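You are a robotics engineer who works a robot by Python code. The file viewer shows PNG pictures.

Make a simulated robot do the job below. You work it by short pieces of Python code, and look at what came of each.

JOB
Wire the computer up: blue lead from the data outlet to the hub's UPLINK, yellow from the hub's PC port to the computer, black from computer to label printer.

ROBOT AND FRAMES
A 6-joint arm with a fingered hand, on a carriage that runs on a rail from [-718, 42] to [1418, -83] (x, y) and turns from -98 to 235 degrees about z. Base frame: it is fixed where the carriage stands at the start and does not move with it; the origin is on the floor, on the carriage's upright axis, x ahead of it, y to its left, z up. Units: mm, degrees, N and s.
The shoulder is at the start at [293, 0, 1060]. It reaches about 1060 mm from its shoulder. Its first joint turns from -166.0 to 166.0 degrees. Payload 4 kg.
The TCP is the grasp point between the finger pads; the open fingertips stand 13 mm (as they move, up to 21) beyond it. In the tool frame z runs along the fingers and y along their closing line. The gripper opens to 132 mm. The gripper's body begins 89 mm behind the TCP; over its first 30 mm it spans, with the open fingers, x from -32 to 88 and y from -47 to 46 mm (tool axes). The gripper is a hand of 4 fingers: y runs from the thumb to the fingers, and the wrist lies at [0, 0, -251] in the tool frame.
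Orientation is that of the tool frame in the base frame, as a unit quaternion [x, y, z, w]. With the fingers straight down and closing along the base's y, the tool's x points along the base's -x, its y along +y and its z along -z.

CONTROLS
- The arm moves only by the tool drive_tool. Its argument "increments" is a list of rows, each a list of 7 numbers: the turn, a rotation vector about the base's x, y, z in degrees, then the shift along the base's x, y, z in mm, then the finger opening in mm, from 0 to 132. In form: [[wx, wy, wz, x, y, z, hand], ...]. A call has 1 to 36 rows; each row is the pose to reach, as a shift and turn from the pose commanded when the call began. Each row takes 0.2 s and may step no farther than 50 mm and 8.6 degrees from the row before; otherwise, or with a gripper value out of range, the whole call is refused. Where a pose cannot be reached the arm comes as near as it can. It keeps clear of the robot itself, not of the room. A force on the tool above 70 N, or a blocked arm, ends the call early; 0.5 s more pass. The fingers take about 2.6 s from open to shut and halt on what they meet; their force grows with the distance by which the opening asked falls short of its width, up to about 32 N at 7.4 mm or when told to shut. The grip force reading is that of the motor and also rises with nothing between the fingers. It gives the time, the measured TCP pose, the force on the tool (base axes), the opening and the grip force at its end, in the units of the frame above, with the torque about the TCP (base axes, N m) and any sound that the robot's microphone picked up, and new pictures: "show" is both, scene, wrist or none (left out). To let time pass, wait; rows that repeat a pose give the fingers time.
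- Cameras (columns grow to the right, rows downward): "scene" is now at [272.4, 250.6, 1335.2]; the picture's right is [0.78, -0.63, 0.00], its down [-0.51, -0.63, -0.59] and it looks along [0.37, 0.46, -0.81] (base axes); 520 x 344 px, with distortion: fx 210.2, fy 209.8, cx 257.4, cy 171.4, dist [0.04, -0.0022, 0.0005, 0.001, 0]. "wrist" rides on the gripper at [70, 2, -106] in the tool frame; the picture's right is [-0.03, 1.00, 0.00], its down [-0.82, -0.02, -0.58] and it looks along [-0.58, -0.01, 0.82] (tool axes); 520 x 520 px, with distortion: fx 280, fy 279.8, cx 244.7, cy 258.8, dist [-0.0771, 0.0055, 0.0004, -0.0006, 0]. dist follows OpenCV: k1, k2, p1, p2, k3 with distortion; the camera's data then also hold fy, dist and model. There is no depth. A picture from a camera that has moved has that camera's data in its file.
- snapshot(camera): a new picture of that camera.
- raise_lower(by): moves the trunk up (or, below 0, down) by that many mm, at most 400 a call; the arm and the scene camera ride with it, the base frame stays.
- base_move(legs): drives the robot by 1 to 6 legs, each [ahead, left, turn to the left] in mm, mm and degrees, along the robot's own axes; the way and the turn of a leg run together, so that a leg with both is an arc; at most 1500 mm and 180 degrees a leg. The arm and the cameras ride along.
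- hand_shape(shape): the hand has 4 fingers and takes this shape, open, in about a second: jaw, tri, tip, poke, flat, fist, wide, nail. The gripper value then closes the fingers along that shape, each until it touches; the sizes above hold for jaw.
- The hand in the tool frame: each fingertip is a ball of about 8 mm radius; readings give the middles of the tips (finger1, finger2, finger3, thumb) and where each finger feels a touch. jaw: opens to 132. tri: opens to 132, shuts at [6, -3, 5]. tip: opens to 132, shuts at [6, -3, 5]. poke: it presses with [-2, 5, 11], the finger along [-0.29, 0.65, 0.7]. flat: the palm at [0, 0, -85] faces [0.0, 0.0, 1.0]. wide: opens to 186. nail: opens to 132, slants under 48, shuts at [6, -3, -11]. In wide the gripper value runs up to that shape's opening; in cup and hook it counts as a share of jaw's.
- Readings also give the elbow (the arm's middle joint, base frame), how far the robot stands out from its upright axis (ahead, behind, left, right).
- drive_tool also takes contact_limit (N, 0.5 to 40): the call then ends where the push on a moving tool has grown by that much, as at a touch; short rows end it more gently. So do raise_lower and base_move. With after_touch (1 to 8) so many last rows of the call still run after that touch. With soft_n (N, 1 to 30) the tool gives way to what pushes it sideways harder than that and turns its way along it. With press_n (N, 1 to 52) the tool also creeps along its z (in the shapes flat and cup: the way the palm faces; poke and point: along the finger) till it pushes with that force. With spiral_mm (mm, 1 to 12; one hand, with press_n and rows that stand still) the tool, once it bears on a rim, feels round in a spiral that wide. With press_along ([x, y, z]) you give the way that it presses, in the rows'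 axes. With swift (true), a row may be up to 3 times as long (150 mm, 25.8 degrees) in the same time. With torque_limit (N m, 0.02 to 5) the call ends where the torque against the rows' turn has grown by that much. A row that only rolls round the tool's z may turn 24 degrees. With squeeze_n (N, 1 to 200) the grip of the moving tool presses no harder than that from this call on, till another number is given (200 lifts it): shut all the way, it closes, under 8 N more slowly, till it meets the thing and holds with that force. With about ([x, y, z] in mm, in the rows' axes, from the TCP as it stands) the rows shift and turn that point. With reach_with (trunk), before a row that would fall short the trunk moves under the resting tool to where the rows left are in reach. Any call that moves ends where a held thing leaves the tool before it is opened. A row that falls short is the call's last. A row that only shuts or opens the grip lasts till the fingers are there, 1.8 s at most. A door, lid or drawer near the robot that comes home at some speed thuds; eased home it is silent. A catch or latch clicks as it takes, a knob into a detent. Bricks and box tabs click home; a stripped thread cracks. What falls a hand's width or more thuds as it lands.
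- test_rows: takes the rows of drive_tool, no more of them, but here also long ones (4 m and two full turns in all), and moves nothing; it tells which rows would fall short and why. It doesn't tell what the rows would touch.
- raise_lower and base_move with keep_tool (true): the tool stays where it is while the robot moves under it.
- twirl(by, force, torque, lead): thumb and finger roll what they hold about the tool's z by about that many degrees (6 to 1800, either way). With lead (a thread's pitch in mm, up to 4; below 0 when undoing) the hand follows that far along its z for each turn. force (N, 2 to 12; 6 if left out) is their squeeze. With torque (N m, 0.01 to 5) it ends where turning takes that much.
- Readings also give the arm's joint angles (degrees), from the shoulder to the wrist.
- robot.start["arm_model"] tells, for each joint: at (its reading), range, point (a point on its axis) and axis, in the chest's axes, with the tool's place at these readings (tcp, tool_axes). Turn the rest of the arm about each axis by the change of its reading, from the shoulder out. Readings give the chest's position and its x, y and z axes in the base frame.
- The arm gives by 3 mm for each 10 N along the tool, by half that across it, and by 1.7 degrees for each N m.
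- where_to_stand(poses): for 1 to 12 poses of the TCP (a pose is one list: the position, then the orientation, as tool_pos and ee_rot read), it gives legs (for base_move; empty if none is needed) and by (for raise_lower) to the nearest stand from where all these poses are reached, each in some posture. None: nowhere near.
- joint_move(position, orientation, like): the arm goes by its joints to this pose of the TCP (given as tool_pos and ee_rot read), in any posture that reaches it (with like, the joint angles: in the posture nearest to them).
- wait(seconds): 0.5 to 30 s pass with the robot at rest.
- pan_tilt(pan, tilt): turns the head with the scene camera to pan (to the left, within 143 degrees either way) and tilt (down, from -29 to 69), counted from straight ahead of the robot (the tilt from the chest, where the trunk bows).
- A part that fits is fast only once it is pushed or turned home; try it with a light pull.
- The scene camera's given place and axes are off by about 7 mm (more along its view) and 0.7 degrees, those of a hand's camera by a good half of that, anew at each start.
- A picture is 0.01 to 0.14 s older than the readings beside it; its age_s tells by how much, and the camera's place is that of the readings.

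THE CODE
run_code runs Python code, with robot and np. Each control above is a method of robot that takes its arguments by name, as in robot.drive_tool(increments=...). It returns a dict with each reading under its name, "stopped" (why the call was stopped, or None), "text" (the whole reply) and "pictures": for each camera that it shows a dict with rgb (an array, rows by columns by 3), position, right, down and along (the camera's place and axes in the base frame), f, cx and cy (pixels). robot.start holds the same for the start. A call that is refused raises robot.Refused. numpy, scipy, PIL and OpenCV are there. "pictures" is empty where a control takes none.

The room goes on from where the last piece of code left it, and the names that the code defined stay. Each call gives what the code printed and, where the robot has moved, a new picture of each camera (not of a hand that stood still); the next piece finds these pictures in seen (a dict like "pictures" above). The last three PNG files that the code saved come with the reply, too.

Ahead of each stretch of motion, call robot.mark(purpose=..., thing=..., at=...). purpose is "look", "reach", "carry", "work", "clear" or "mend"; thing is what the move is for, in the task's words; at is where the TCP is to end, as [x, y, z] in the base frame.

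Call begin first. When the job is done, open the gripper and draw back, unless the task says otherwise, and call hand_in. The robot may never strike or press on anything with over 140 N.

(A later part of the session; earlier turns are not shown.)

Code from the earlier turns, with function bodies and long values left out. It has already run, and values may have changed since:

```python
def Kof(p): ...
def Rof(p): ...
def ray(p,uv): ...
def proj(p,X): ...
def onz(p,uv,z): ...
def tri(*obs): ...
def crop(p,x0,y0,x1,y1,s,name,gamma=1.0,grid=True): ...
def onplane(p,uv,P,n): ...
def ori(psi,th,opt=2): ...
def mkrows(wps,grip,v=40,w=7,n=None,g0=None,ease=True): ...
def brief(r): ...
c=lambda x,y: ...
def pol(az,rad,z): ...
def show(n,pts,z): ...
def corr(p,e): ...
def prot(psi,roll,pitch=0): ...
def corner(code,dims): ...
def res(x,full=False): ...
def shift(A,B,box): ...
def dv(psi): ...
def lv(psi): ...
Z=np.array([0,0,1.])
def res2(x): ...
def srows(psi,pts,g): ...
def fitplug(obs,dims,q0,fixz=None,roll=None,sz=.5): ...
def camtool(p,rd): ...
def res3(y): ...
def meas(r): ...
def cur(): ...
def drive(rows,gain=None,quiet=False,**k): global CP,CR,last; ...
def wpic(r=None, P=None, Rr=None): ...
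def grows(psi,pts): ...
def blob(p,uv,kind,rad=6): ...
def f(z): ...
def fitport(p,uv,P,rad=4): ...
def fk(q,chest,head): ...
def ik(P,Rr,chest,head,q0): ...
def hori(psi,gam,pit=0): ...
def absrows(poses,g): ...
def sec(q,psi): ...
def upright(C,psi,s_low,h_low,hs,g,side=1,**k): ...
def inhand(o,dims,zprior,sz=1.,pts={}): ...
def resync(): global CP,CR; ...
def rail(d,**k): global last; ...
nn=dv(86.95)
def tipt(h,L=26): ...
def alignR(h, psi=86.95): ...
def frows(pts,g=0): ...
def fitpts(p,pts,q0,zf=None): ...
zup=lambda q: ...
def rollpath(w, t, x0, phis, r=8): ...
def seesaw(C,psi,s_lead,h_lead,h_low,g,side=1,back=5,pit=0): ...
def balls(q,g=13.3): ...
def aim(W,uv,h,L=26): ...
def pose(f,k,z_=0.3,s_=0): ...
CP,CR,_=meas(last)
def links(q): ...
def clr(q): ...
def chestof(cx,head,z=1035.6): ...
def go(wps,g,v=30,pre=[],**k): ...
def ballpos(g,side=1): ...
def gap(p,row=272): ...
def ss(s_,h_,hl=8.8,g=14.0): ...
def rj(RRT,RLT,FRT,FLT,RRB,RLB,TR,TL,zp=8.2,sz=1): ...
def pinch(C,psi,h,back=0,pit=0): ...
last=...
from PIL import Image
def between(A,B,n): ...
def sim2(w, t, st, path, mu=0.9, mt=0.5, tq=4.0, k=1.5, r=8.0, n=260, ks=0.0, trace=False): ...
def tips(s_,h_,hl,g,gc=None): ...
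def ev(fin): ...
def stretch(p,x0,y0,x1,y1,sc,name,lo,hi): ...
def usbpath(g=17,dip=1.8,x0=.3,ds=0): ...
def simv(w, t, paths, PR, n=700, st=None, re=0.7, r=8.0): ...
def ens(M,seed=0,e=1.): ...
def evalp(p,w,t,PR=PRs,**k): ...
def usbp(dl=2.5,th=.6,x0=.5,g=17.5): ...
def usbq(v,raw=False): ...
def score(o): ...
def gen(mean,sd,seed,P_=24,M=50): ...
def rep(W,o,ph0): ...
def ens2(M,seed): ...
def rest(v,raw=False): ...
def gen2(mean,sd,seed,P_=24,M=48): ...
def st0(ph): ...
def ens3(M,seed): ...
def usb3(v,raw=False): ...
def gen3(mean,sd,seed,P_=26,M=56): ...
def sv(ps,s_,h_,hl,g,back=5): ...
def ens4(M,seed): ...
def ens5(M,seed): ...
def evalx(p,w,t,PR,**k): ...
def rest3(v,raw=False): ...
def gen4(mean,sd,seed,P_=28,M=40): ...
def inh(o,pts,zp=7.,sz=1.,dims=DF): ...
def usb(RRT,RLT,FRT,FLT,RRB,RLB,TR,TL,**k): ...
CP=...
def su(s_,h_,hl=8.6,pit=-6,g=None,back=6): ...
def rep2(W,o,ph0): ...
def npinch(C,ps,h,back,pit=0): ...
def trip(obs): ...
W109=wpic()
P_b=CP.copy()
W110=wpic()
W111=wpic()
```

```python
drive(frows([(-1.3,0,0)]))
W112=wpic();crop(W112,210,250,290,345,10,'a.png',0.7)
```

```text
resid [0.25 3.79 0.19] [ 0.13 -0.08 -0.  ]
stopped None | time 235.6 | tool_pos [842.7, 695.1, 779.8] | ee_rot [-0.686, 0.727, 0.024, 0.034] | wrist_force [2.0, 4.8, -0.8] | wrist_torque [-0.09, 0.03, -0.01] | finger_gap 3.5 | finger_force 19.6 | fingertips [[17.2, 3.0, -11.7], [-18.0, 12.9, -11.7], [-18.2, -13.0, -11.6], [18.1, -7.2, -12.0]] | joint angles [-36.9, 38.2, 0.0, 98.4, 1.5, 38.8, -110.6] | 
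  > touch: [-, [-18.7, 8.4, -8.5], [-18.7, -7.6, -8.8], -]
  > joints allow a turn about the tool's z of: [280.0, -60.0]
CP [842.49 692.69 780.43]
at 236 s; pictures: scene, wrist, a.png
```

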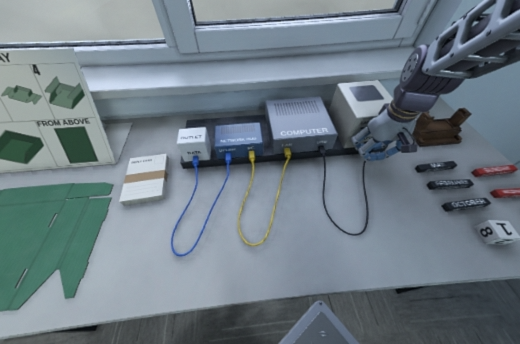

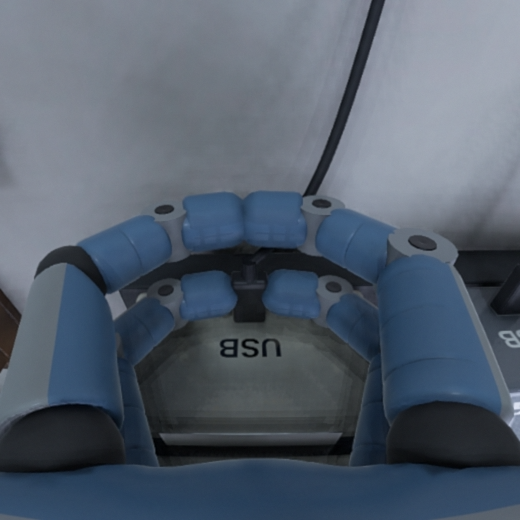

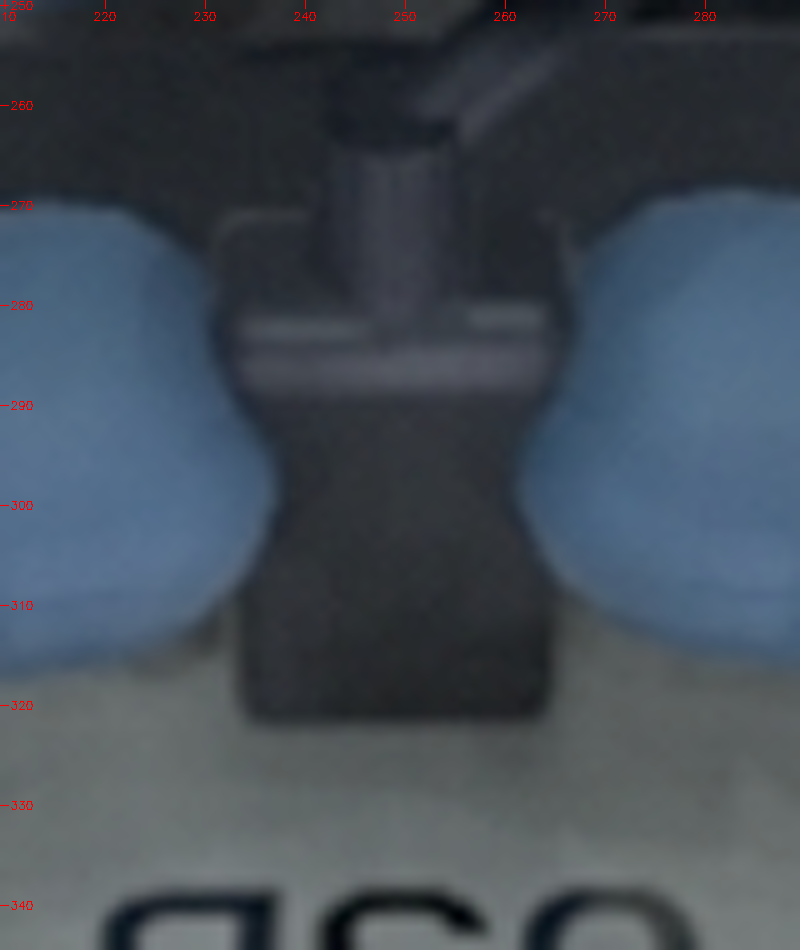

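```python
p0=CP.copy()+1.5*nn
Pe=np.array([875,590,865.])
robot.mark(purpose='clear',thing='black lead, printer plug',at=[float(v) for v in Pe])
drive(frows([(1.5,.3,0),(1.5,.3,0)],28),show='none');CP=p0
if abs(np.array(last['wrist_force'])).max()<2 and last['finger_gap']>22:
    go([(p0+[0,-2,14],CR),(p0+[2,-24,30],CR),(Pe,hori(87,0,6))],36,v=26)
    W113=wpic()
    S=robot.snapshot(camera='scene')['pictures']['scene'];crop(S,160,90,420,270,6,'a.png',0.8)
    Image.fromarray(S['rgb']).resize((1560,1032),Image.LANCZOS).save('b.png')
    Image.fromarray(np.clip((W113['rgb']/255.)**.7*255,0,255).astype(np.uint8)).resize((1040,1040),Image.LANCZOS).save('c.png')
```

```text
resid [-0.07  0.43 -0.83] [-0.07 -0.05 -0.  ]
stopped None | time 236.5 | tool_pos [842.8, 694.6, 779.6] | ee_rot [-0.686, 0.727, 0.023, 0.033] | wrist_force [0.4, -0.6, -0.4] | wrist_torque [-0.03, -0.01, -0.02] | finger_gap 24.9 | finger_force 0.0 | fingertips [[18.4, 21.4, -11.2], [-17.9, 22.3, -11.0], [-17.7, -22.6, -10.5], [18.2, -22.2, -10.8]] | joint angles [-36.9, 38.2, 0.0, 98.4, 1.5, 38.9, -110.7] | 
  > joints allow a turn about the tool's z of: [280.0, -60.0]
CP [842.86 694.28 780.22]
resid [0.54 0.53 0.14] [-0.08  0.07  0.08]
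stopped None | time 238.5 | tool_pos [875.0, 590.6, 865.0] | ee_rot [-0.688, 0.724, 0.036, 0.037] | wrist_force [-0.7, -0.3, 0.6] | wrist_torque [-0.02, -0.01, -0.02] | finger_gap 33.7 | finger_force 0.2 | fingertips [[18.5, 26.2, -11.5], [-17.9, 26.1, -9.6], [-18.1, -25.3, -10.0], [17.3, -25.5, -10.8]] | joint angles [-28.1, 22.4, 0.0, 111.1, 4.4, 41.4, -121.9] | 
  > joints allow a turn about the tool's z of: [290.0, -50.0]
CP [875.38 590.37 865.1 ]
at 239 s; pictures: scene, wrist, a.png, b.png, c.png
```

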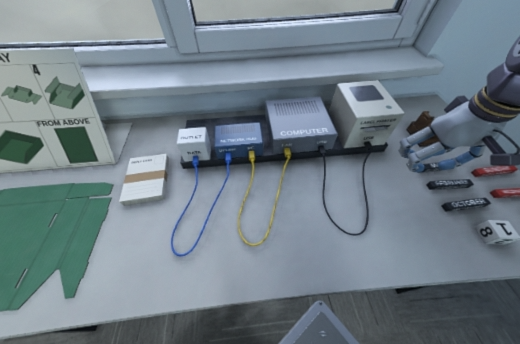

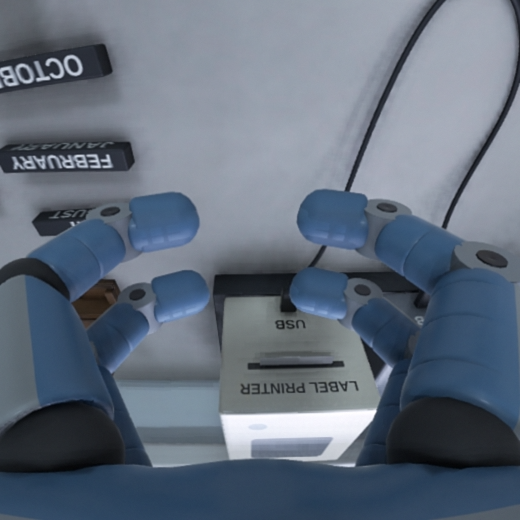

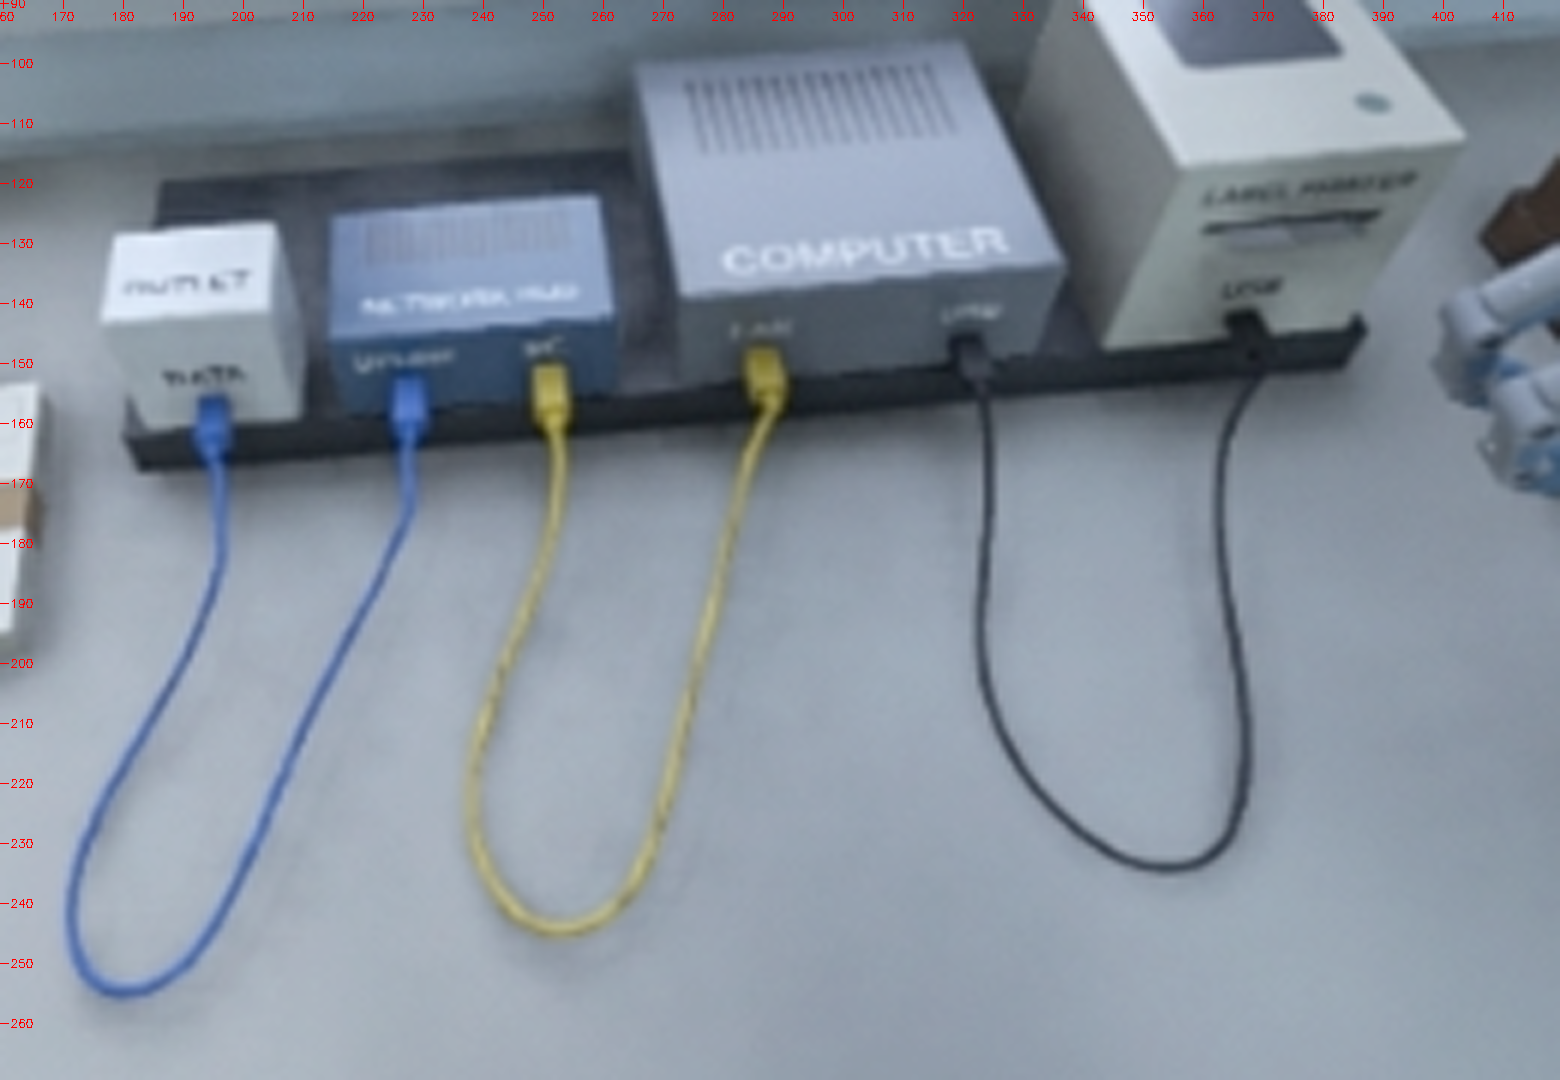

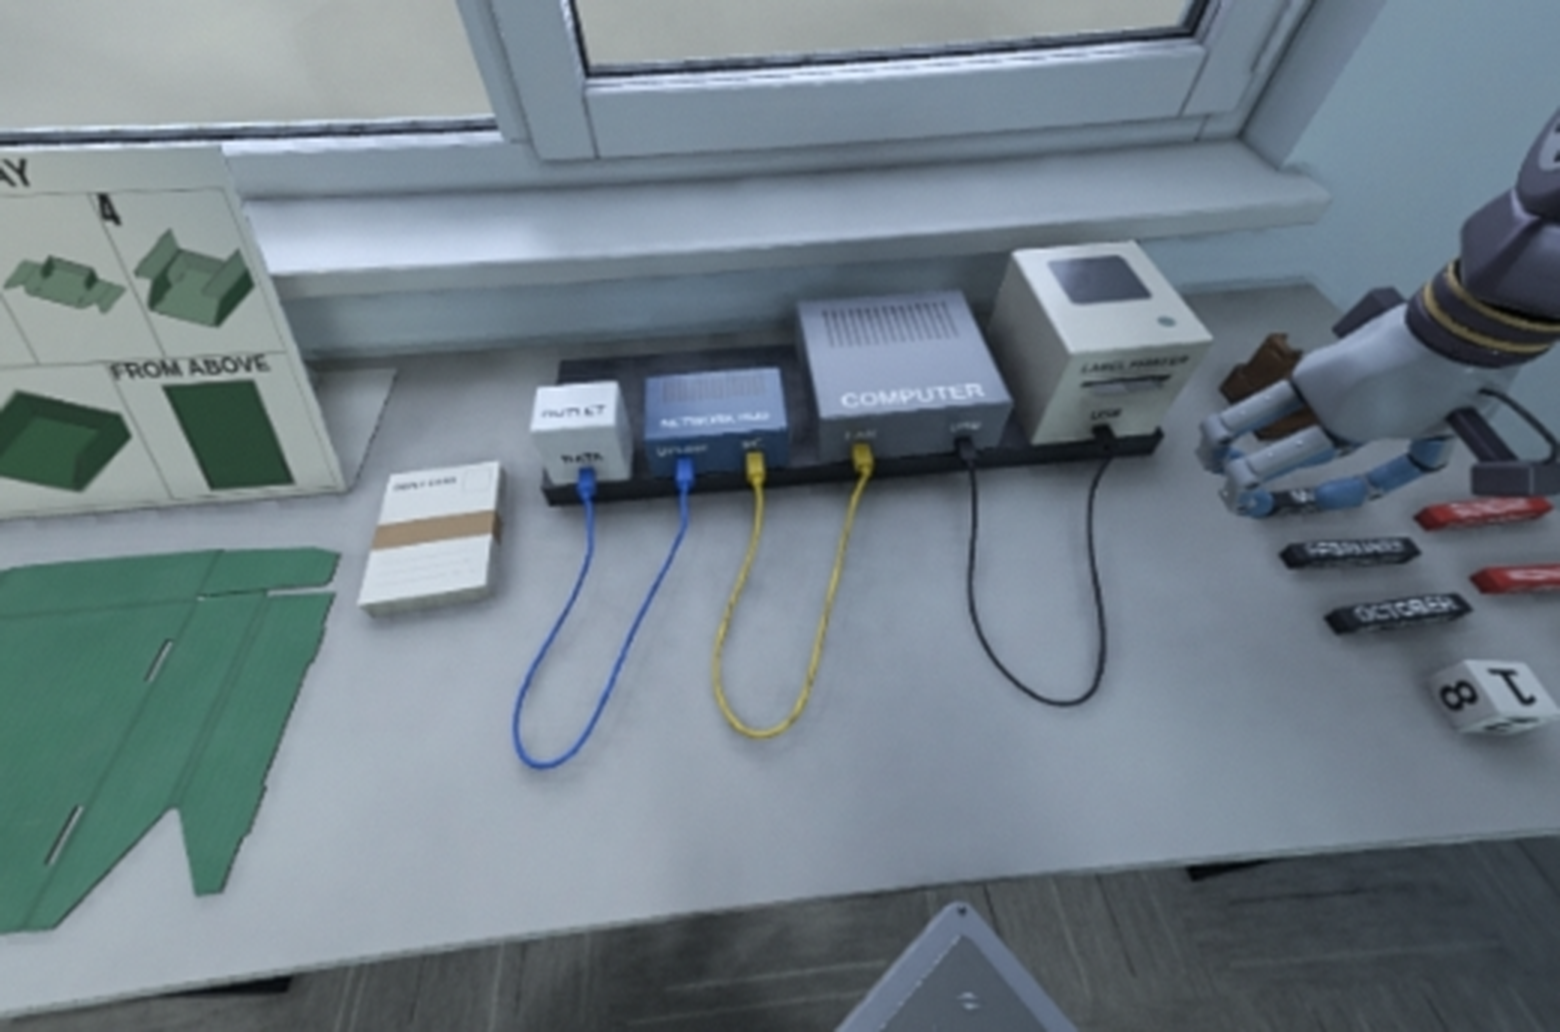

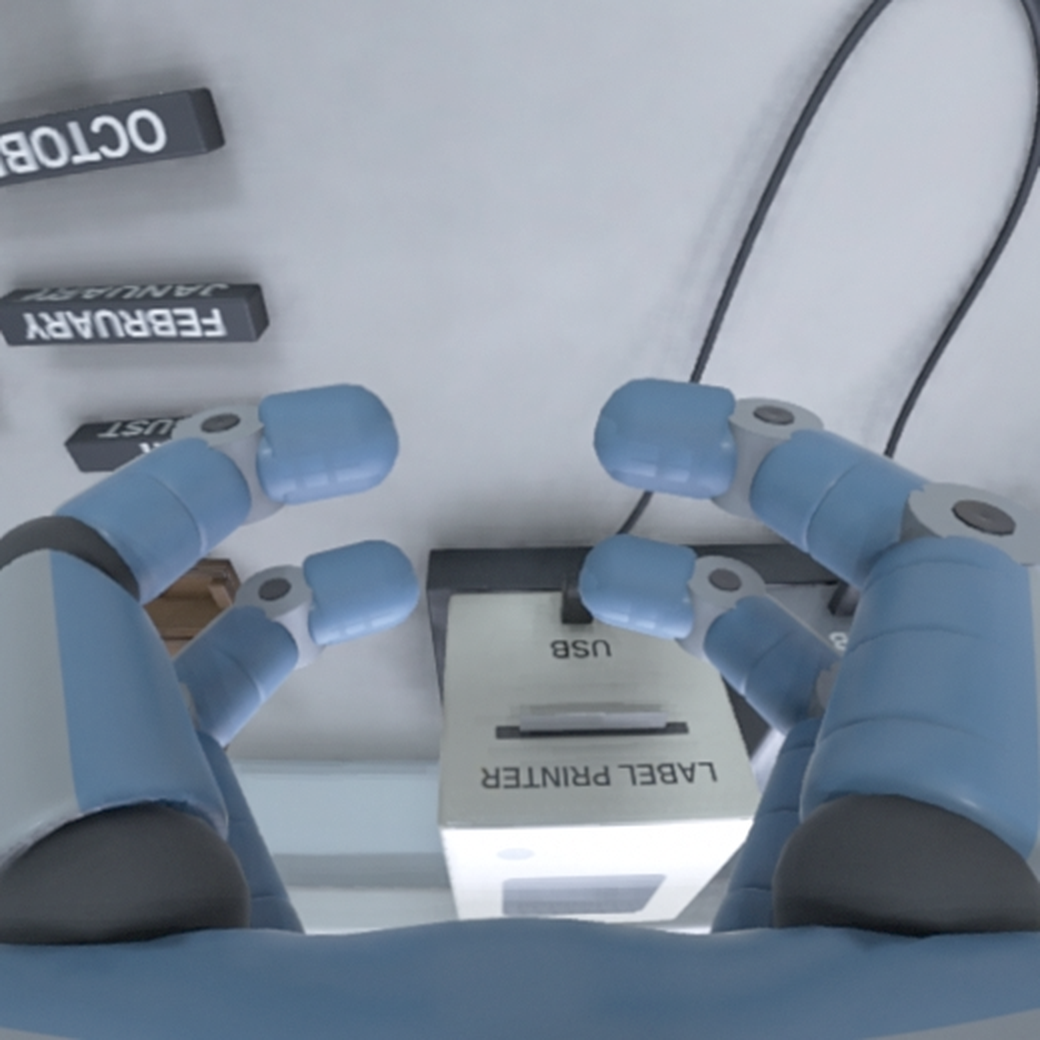

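Request:
hand_in()

```text
Handed in.
```

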